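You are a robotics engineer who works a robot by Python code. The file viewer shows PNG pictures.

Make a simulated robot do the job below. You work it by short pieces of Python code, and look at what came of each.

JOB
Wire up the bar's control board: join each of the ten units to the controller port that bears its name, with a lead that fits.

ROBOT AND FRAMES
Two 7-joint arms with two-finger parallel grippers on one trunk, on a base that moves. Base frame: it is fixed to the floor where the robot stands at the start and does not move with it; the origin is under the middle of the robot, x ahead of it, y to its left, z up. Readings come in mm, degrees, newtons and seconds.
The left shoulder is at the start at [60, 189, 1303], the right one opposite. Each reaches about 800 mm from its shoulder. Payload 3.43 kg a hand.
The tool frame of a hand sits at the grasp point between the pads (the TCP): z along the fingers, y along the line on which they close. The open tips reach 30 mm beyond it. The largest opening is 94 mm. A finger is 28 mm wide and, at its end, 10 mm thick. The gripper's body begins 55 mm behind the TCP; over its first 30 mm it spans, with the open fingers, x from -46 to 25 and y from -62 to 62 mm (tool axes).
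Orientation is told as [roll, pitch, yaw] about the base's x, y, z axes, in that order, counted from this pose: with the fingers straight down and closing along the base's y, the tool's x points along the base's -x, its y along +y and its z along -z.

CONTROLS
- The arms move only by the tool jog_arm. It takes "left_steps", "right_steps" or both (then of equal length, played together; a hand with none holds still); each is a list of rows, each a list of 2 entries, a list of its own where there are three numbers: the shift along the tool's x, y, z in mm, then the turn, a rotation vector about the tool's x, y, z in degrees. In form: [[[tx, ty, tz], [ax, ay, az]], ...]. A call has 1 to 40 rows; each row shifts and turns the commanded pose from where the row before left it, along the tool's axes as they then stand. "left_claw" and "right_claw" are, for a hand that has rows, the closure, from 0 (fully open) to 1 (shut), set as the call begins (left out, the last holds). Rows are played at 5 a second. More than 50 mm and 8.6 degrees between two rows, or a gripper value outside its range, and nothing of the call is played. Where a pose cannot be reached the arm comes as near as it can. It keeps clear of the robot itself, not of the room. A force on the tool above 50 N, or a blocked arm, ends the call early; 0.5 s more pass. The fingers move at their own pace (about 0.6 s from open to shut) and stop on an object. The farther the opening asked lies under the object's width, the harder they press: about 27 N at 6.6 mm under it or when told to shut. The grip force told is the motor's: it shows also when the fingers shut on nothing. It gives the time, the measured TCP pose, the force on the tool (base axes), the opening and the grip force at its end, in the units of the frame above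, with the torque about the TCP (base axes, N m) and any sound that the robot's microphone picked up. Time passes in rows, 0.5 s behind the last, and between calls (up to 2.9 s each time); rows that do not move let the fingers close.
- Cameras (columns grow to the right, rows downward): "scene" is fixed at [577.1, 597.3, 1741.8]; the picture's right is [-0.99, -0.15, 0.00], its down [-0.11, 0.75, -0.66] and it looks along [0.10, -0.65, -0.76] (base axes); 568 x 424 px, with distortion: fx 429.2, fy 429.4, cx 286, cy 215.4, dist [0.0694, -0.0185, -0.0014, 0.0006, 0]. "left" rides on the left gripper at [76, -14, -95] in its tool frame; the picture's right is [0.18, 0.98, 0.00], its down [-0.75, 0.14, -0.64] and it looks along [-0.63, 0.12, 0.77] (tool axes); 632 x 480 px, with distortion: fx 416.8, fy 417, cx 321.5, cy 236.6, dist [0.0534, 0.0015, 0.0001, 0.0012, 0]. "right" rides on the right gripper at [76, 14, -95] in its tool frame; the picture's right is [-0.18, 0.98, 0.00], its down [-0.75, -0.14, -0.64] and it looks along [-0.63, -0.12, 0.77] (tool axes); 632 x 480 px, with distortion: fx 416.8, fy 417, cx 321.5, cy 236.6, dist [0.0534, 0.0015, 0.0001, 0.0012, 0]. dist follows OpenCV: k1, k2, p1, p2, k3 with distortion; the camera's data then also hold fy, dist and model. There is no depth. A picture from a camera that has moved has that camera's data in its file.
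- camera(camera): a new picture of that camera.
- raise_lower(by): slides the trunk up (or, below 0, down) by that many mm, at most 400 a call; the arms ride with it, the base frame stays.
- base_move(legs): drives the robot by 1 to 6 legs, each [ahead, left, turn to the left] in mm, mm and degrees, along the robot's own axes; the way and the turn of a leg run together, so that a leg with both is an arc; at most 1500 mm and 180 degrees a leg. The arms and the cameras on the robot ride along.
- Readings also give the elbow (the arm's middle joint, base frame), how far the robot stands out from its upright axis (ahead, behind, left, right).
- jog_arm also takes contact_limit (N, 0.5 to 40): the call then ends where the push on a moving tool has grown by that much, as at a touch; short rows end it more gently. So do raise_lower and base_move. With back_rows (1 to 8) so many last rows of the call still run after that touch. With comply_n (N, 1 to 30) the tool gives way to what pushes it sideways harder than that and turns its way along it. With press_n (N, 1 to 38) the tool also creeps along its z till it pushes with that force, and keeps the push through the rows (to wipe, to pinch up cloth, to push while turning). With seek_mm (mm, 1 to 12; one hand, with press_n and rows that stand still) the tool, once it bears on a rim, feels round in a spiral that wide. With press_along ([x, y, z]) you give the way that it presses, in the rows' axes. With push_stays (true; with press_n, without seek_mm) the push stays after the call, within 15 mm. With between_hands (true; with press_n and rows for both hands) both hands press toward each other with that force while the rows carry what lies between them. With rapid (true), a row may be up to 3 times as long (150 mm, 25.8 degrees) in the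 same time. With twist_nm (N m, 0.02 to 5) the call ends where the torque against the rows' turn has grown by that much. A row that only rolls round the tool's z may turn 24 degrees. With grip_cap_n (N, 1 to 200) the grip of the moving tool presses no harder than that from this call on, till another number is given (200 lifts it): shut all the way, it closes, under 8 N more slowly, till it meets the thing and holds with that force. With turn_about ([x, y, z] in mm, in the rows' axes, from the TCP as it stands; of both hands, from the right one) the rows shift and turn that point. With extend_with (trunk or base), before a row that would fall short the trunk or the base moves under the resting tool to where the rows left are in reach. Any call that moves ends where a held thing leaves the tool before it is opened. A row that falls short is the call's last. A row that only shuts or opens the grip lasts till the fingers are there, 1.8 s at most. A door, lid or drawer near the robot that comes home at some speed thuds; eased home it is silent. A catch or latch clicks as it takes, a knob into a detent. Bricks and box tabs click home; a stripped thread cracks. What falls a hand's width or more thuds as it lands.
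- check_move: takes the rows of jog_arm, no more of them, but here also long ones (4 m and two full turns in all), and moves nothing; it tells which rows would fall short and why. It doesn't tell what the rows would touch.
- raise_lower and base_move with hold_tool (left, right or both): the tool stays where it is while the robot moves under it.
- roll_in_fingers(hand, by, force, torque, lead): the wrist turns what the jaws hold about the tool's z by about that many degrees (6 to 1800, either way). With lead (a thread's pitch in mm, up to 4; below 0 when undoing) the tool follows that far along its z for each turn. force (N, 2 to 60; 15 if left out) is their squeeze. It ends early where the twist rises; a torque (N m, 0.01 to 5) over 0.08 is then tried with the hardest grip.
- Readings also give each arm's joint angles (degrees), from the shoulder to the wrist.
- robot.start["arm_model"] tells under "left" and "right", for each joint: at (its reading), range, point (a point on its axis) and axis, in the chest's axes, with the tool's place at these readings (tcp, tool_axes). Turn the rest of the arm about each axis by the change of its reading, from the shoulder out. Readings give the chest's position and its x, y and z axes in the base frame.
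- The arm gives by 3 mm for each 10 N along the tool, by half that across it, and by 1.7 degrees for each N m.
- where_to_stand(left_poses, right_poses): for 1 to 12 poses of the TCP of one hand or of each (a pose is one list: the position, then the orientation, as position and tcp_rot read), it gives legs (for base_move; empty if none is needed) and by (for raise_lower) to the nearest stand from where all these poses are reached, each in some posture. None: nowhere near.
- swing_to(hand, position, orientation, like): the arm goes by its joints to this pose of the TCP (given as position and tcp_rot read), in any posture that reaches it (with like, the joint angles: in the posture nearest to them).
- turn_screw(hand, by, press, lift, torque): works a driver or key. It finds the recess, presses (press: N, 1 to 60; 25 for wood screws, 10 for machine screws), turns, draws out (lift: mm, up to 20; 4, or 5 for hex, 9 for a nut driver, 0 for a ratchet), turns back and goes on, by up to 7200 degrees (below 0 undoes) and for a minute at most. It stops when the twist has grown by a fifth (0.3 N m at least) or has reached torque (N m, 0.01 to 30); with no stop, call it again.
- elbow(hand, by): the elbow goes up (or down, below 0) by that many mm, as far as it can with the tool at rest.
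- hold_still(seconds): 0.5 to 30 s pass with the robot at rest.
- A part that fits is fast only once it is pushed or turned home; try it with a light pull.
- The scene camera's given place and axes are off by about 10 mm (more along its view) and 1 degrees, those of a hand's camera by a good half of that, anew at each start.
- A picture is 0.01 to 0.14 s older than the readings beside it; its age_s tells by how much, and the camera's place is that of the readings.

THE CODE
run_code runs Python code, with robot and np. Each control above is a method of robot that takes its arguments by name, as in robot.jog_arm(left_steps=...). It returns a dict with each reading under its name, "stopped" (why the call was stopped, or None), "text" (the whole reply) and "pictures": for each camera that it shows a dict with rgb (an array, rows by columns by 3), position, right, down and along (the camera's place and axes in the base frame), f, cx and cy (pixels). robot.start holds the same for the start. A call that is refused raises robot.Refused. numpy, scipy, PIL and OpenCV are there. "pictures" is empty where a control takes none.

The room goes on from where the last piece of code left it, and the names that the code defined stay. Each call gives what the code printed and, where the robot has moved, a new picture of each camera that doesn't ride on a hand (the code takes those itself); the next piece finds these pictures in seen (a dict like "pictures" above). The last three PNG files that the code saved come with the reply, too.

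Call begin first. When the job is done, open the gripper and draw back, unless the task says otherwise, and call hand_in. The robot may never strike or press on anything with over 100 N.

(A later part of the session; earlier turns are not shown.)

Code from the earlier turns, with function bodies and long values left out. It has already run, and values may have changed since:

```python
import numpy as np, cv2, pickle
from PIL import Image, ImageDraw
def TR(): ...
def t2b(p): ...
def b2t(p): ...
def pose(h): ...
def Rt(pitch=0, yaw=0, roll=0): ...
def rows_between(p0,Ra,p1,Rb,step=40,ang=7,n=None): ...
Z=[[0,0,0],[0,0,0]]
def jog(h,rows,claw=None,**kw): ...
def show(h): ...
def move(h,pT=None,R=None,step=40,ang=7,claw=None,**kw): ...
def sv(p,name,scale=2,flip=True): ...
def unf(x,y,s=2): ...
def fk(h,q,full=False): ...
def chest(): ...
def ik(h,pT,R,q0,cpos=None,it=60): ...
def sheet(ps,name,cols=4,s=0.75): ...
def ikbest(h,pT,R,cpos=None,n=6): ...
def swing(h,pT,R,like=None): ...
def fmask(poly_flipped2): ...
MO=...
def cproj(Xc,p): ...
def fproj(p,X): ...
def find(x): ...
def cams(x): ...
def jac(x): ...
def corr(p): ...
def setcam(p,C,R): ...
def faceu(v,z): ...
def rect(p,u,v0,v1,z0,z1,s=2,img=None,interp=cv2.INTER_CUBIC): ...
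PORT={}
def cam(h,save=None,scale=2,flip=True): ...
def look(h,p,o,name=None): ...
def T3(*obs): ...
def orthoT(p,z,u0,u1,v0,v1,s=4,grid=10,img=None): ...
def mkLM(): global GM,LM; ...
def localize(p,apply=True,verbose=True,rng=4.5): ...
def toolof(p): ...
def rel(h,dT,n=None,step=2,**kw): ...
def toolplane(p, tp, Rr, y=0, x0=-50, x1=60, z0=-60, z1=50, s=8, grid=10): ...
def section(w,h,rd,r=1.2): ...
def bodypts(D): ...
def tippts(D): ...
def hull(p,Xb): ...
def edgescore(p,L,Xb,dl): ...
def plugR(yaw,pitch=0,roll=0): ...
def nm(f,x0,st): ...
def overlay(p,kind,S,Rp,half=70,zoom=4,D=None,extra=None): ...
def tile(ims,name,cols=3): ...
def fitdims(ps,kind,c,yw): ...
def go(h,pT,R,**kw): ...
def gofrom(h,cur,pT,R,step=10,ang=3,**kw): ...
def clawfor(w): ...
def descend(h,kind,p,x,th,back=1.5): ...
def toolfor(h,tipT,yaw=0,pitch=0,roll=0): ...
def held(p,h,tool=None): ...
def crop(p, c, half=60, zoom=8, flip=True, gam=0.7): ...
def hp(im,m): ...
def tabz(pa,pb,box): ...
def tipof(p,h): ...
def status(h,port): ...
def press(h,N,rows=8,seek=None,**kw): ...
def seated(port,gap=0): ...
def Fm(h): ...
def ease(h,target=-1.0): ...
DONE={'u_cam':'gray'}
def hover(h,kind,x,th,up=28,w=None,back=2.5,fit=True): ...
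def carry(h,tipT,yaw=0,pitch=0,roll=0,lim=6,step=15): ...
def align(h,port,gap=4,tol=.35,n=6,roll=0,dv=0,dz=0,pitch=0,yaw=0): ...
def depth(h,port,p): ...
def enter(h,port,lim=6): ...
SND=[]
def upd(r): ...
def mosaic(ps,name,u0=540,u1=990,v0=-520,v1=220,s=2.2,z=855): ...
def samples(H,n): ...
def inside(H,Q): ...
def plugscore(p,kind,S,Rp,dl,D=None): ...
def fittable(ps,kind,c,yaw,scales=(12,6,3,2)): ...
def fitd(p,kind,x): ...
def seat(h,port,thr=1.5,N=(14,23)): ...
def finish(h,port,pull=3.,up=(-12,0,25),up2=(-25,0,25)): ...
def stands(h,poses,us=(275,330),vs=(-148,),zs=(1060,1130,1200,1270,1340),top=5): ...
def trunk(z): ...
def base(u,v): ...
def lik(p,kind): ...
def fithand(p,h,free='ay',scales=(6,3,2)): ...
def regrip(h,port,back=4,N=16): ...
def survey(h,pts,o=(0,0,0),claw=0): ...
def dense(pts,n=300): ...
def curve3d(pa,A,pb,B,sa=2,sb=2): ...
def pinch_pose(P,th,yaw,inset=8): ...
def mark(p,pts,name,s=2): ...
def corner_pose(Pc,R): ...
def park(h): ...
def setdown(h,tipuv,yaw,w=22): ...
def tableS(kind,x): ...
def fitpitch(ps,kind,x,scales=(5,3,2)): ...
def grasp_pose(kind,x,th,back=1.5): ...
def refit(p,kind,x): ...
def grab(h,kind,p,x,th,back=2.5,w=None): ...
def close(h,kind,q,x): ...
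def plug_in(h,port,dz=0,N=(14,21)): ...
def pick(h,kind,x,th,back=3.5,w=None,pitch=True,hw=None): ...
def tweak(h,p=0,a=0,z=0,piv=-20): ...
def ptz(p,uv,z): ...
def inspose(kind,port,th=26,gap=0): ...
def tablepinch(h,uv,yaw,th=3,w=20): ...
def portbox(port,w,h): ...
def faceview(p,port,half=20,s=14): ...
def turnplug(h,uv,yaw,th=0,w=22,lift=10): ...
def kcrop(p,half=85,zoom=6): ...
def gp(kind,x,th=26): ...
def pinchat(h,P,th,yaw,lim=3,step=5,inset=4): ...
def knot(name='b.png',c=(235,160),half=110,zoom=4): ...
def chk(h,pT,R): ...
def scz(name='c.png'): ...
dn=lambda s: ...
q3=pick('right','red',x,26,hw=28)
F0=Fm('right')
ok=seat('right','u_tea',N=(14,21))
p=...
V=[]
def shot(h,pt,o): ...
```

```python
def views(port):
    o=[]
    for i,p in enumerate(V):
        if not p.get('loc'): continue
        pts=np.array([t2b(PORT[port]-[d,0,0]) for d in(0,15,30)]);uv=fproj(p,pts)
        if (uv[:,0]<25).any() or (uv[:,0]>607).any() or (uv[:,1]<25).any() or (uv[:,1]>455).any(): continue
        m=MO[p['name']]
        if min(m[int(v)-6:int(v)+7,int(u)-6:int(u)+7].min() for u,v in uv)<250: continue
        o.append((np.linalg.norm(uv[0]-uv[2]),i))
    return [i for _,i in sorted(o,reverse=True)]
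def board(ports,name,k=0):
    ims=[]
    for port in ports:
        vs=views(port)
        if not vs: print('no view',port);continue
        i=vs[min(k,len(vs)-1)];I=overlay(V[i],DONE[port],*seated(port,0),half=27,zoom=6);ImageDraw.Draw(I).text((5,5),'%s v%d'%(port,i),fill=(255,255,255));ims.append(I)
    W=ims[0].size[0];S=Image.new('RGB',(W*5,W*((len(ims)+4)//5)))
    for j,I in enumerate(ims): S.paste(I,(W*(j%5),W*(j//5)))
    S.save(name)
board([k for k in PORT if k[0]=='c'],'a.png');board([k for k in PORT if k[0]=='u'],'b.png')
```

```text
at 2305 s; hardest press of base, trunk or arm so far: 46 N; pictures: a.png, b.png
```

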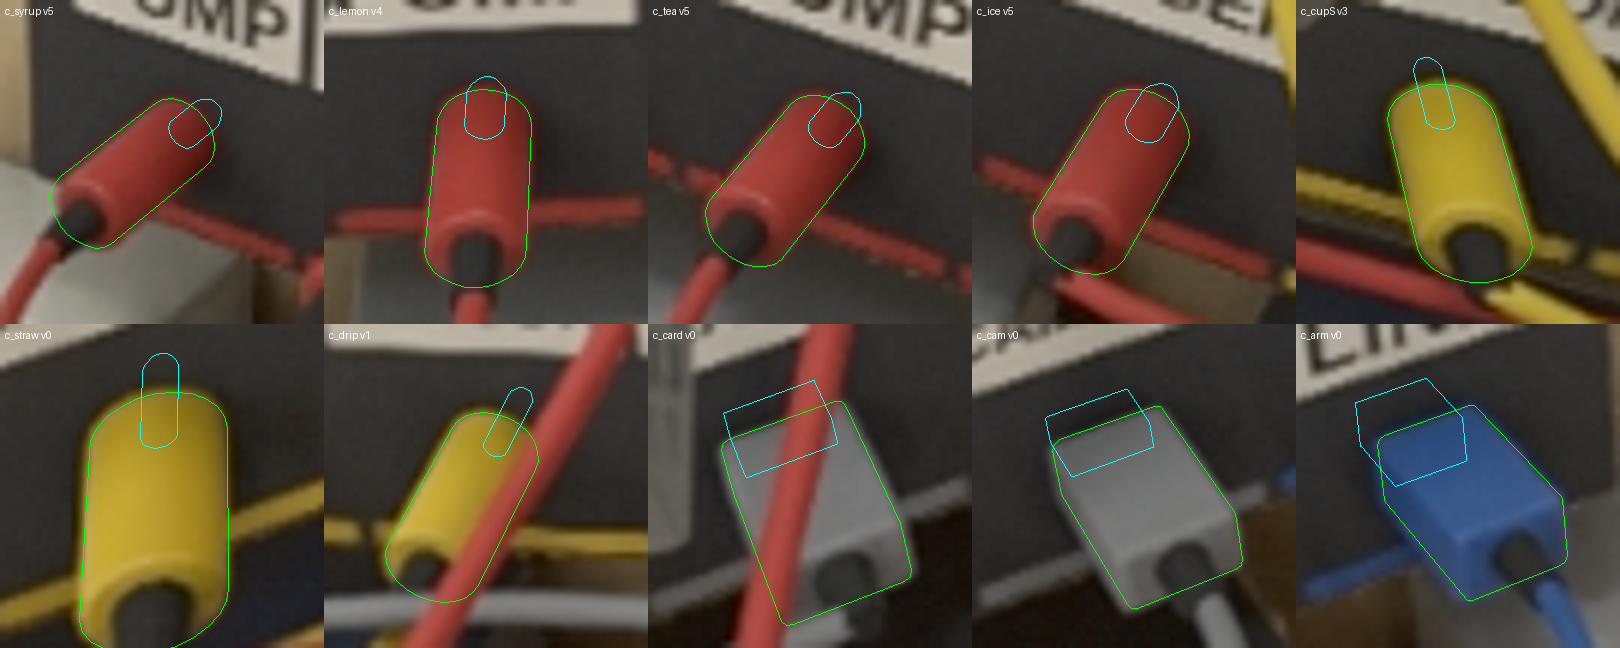

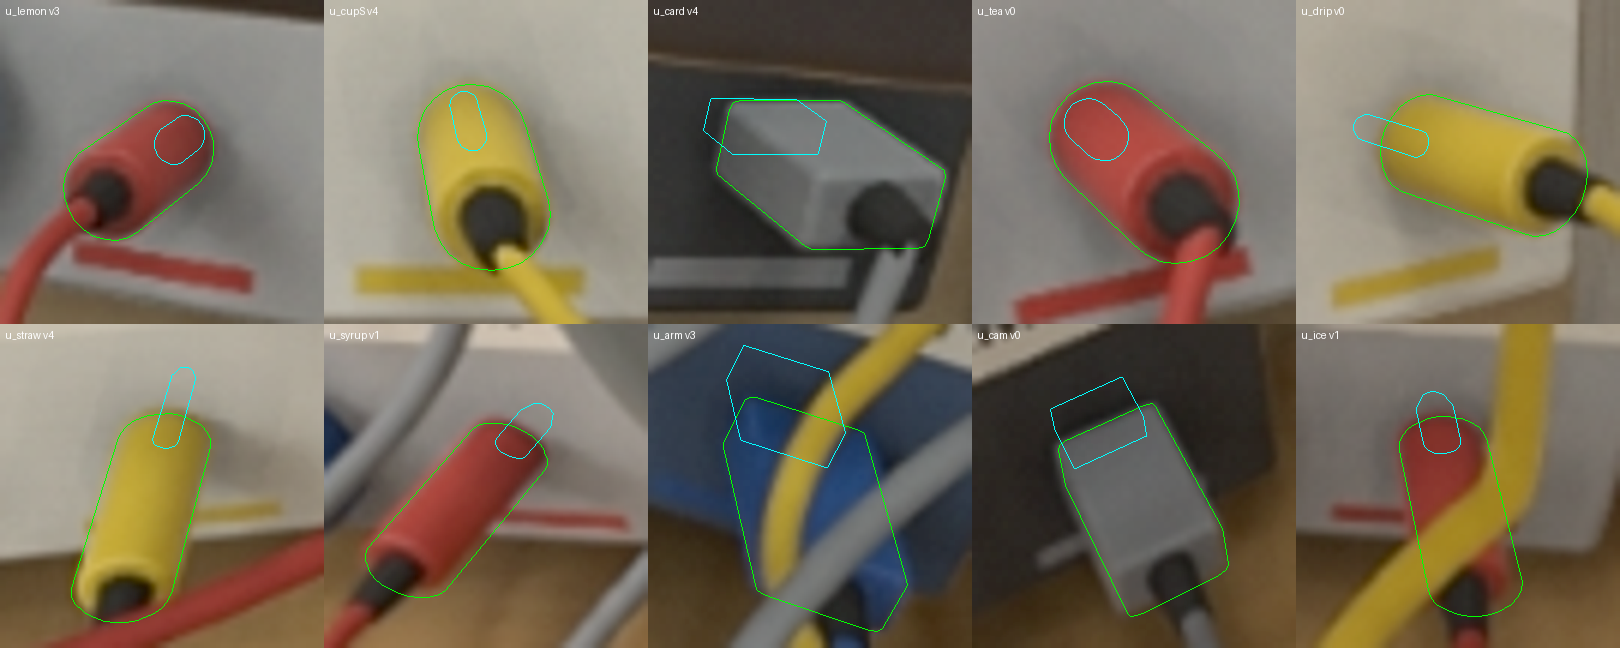

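```python
go('right',[630,-370,1160],Rt(5,0),claw=0);go('left',[630,110,1160],Rt(5,10),claw=0)
r=upd(robot.hold_still(seconds=6));show('left');show('right')
s1=robot.camera(camera='scene')['pictures']['scene']['rgb'];s0=robot.start['pictures']['scene']['rgb']
Image.fromarray(np.hstack([s0,s1])).resize((1704,636),Image.BICUBIC).save('a.png')
Image.fromarray(s1[60:390,20:290]).resize((945,1155),Image.BICUBIC).save('b.png');print(SND[-6:] if isinstance(SND,list) else SND)
```

```text
left T [ 626.47  110.96 1160.2 ] rpyT [ 0.2 -5.1 10.1] F [ 0.58 -0.19 -0.2 ] w 93.6 g 0.1 j [20.9, -1.5, 9.4, 136.9, 1.6, 30.0, -11.8] t 2312.9
right T [ 631.31 -366.07 1157.4 ] rpyT [-0.2 -5.  -0.1] F [-0.06 -0.4   0.1 ] w 93.7 g 0.0 j [3.0, -2.8, 10.1, 138.5, 0.2, 29.1, -3.4] t 2312.9
[(1659.2, 'heard: snap'), (1729.1, 'heard: snap'), (1824.3, 'heard: snap'), (1912.2, 'heard: snap'), (2188.2, 'heard: snap'), (2267.4, 'heard: snap')]
at 2313 s; hardest press of base, trunk or arm so far: 46 N; pictures: scene, a.png, b.png
```

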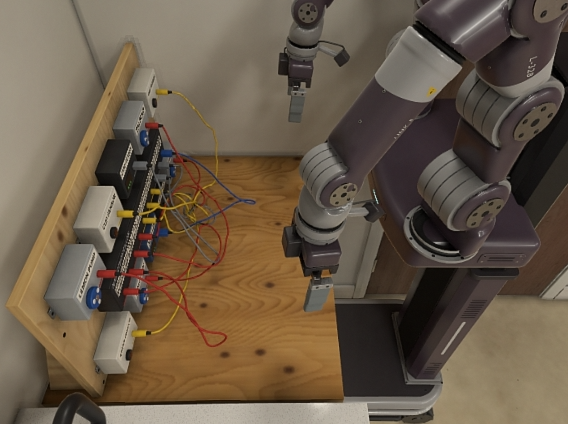

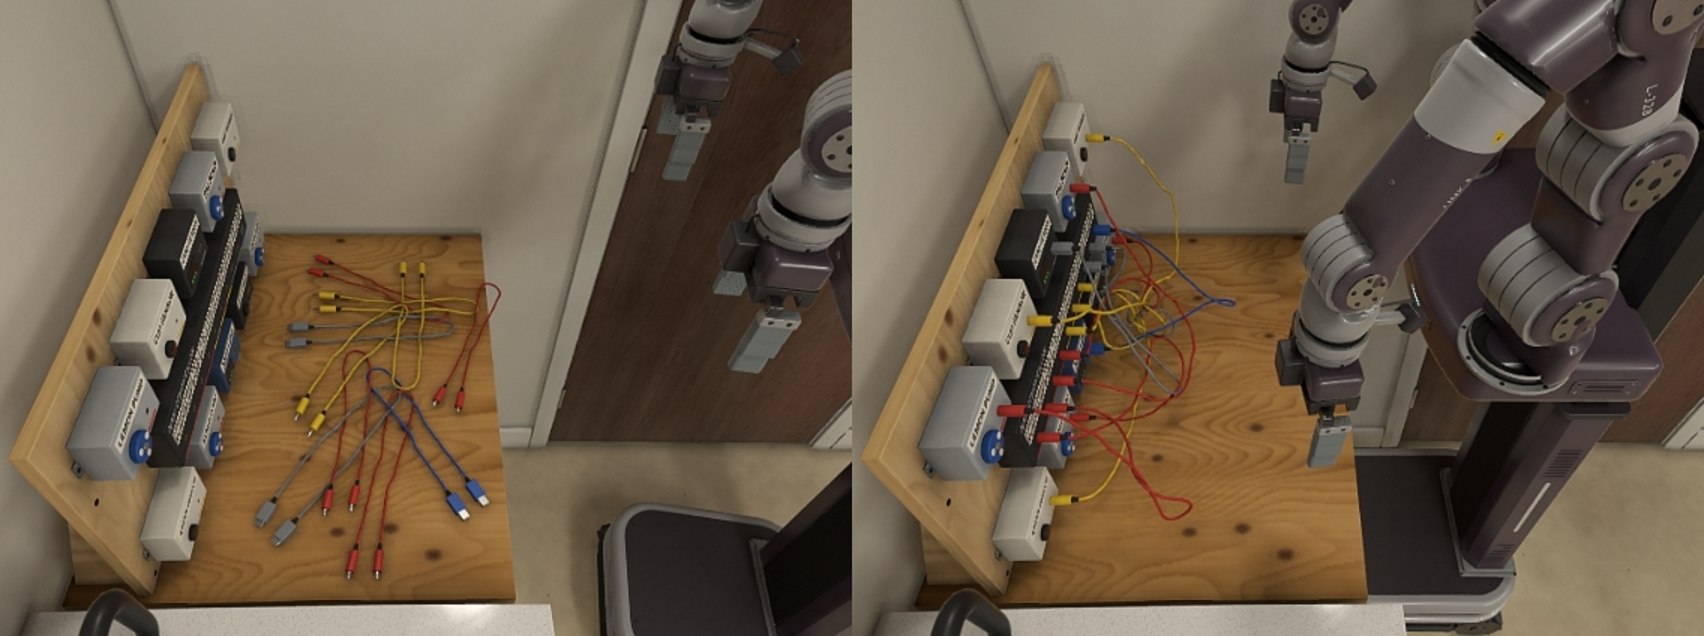

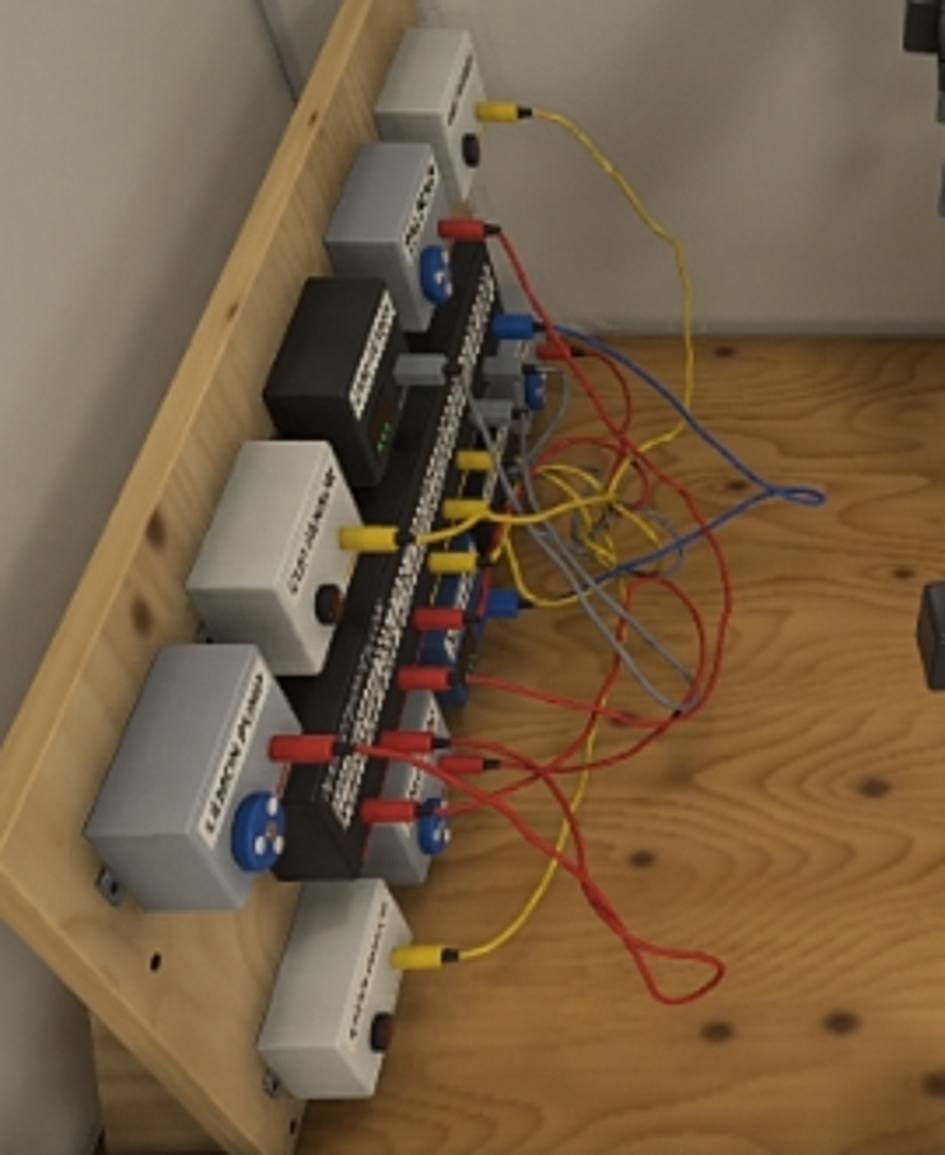

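```python
from PIL import Image
r = robot.camera(camera="scene")
p = r["pictures"]["scene"]
im = Image.fromarray(p["rgb"])
im = im.resize((im.width*2, im.height*2), Image.LANCZOS)
im.save("final_scene.png")
print(r["text"][:1500])
```

```text
taken
at 2313 s; hardest press of base, trunk or arm so far: 46 N; pictures: final_scene.png
```

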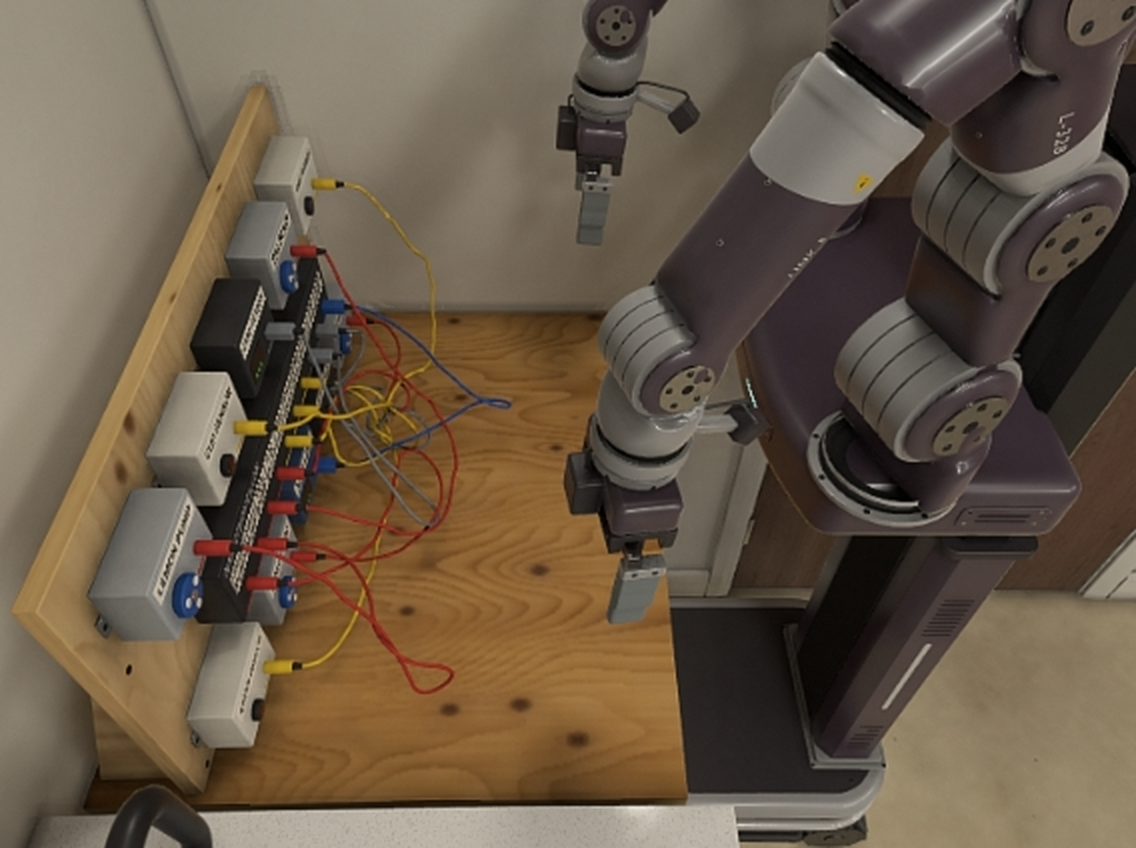

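Request:
hand_in()

```text
Handed in.
```

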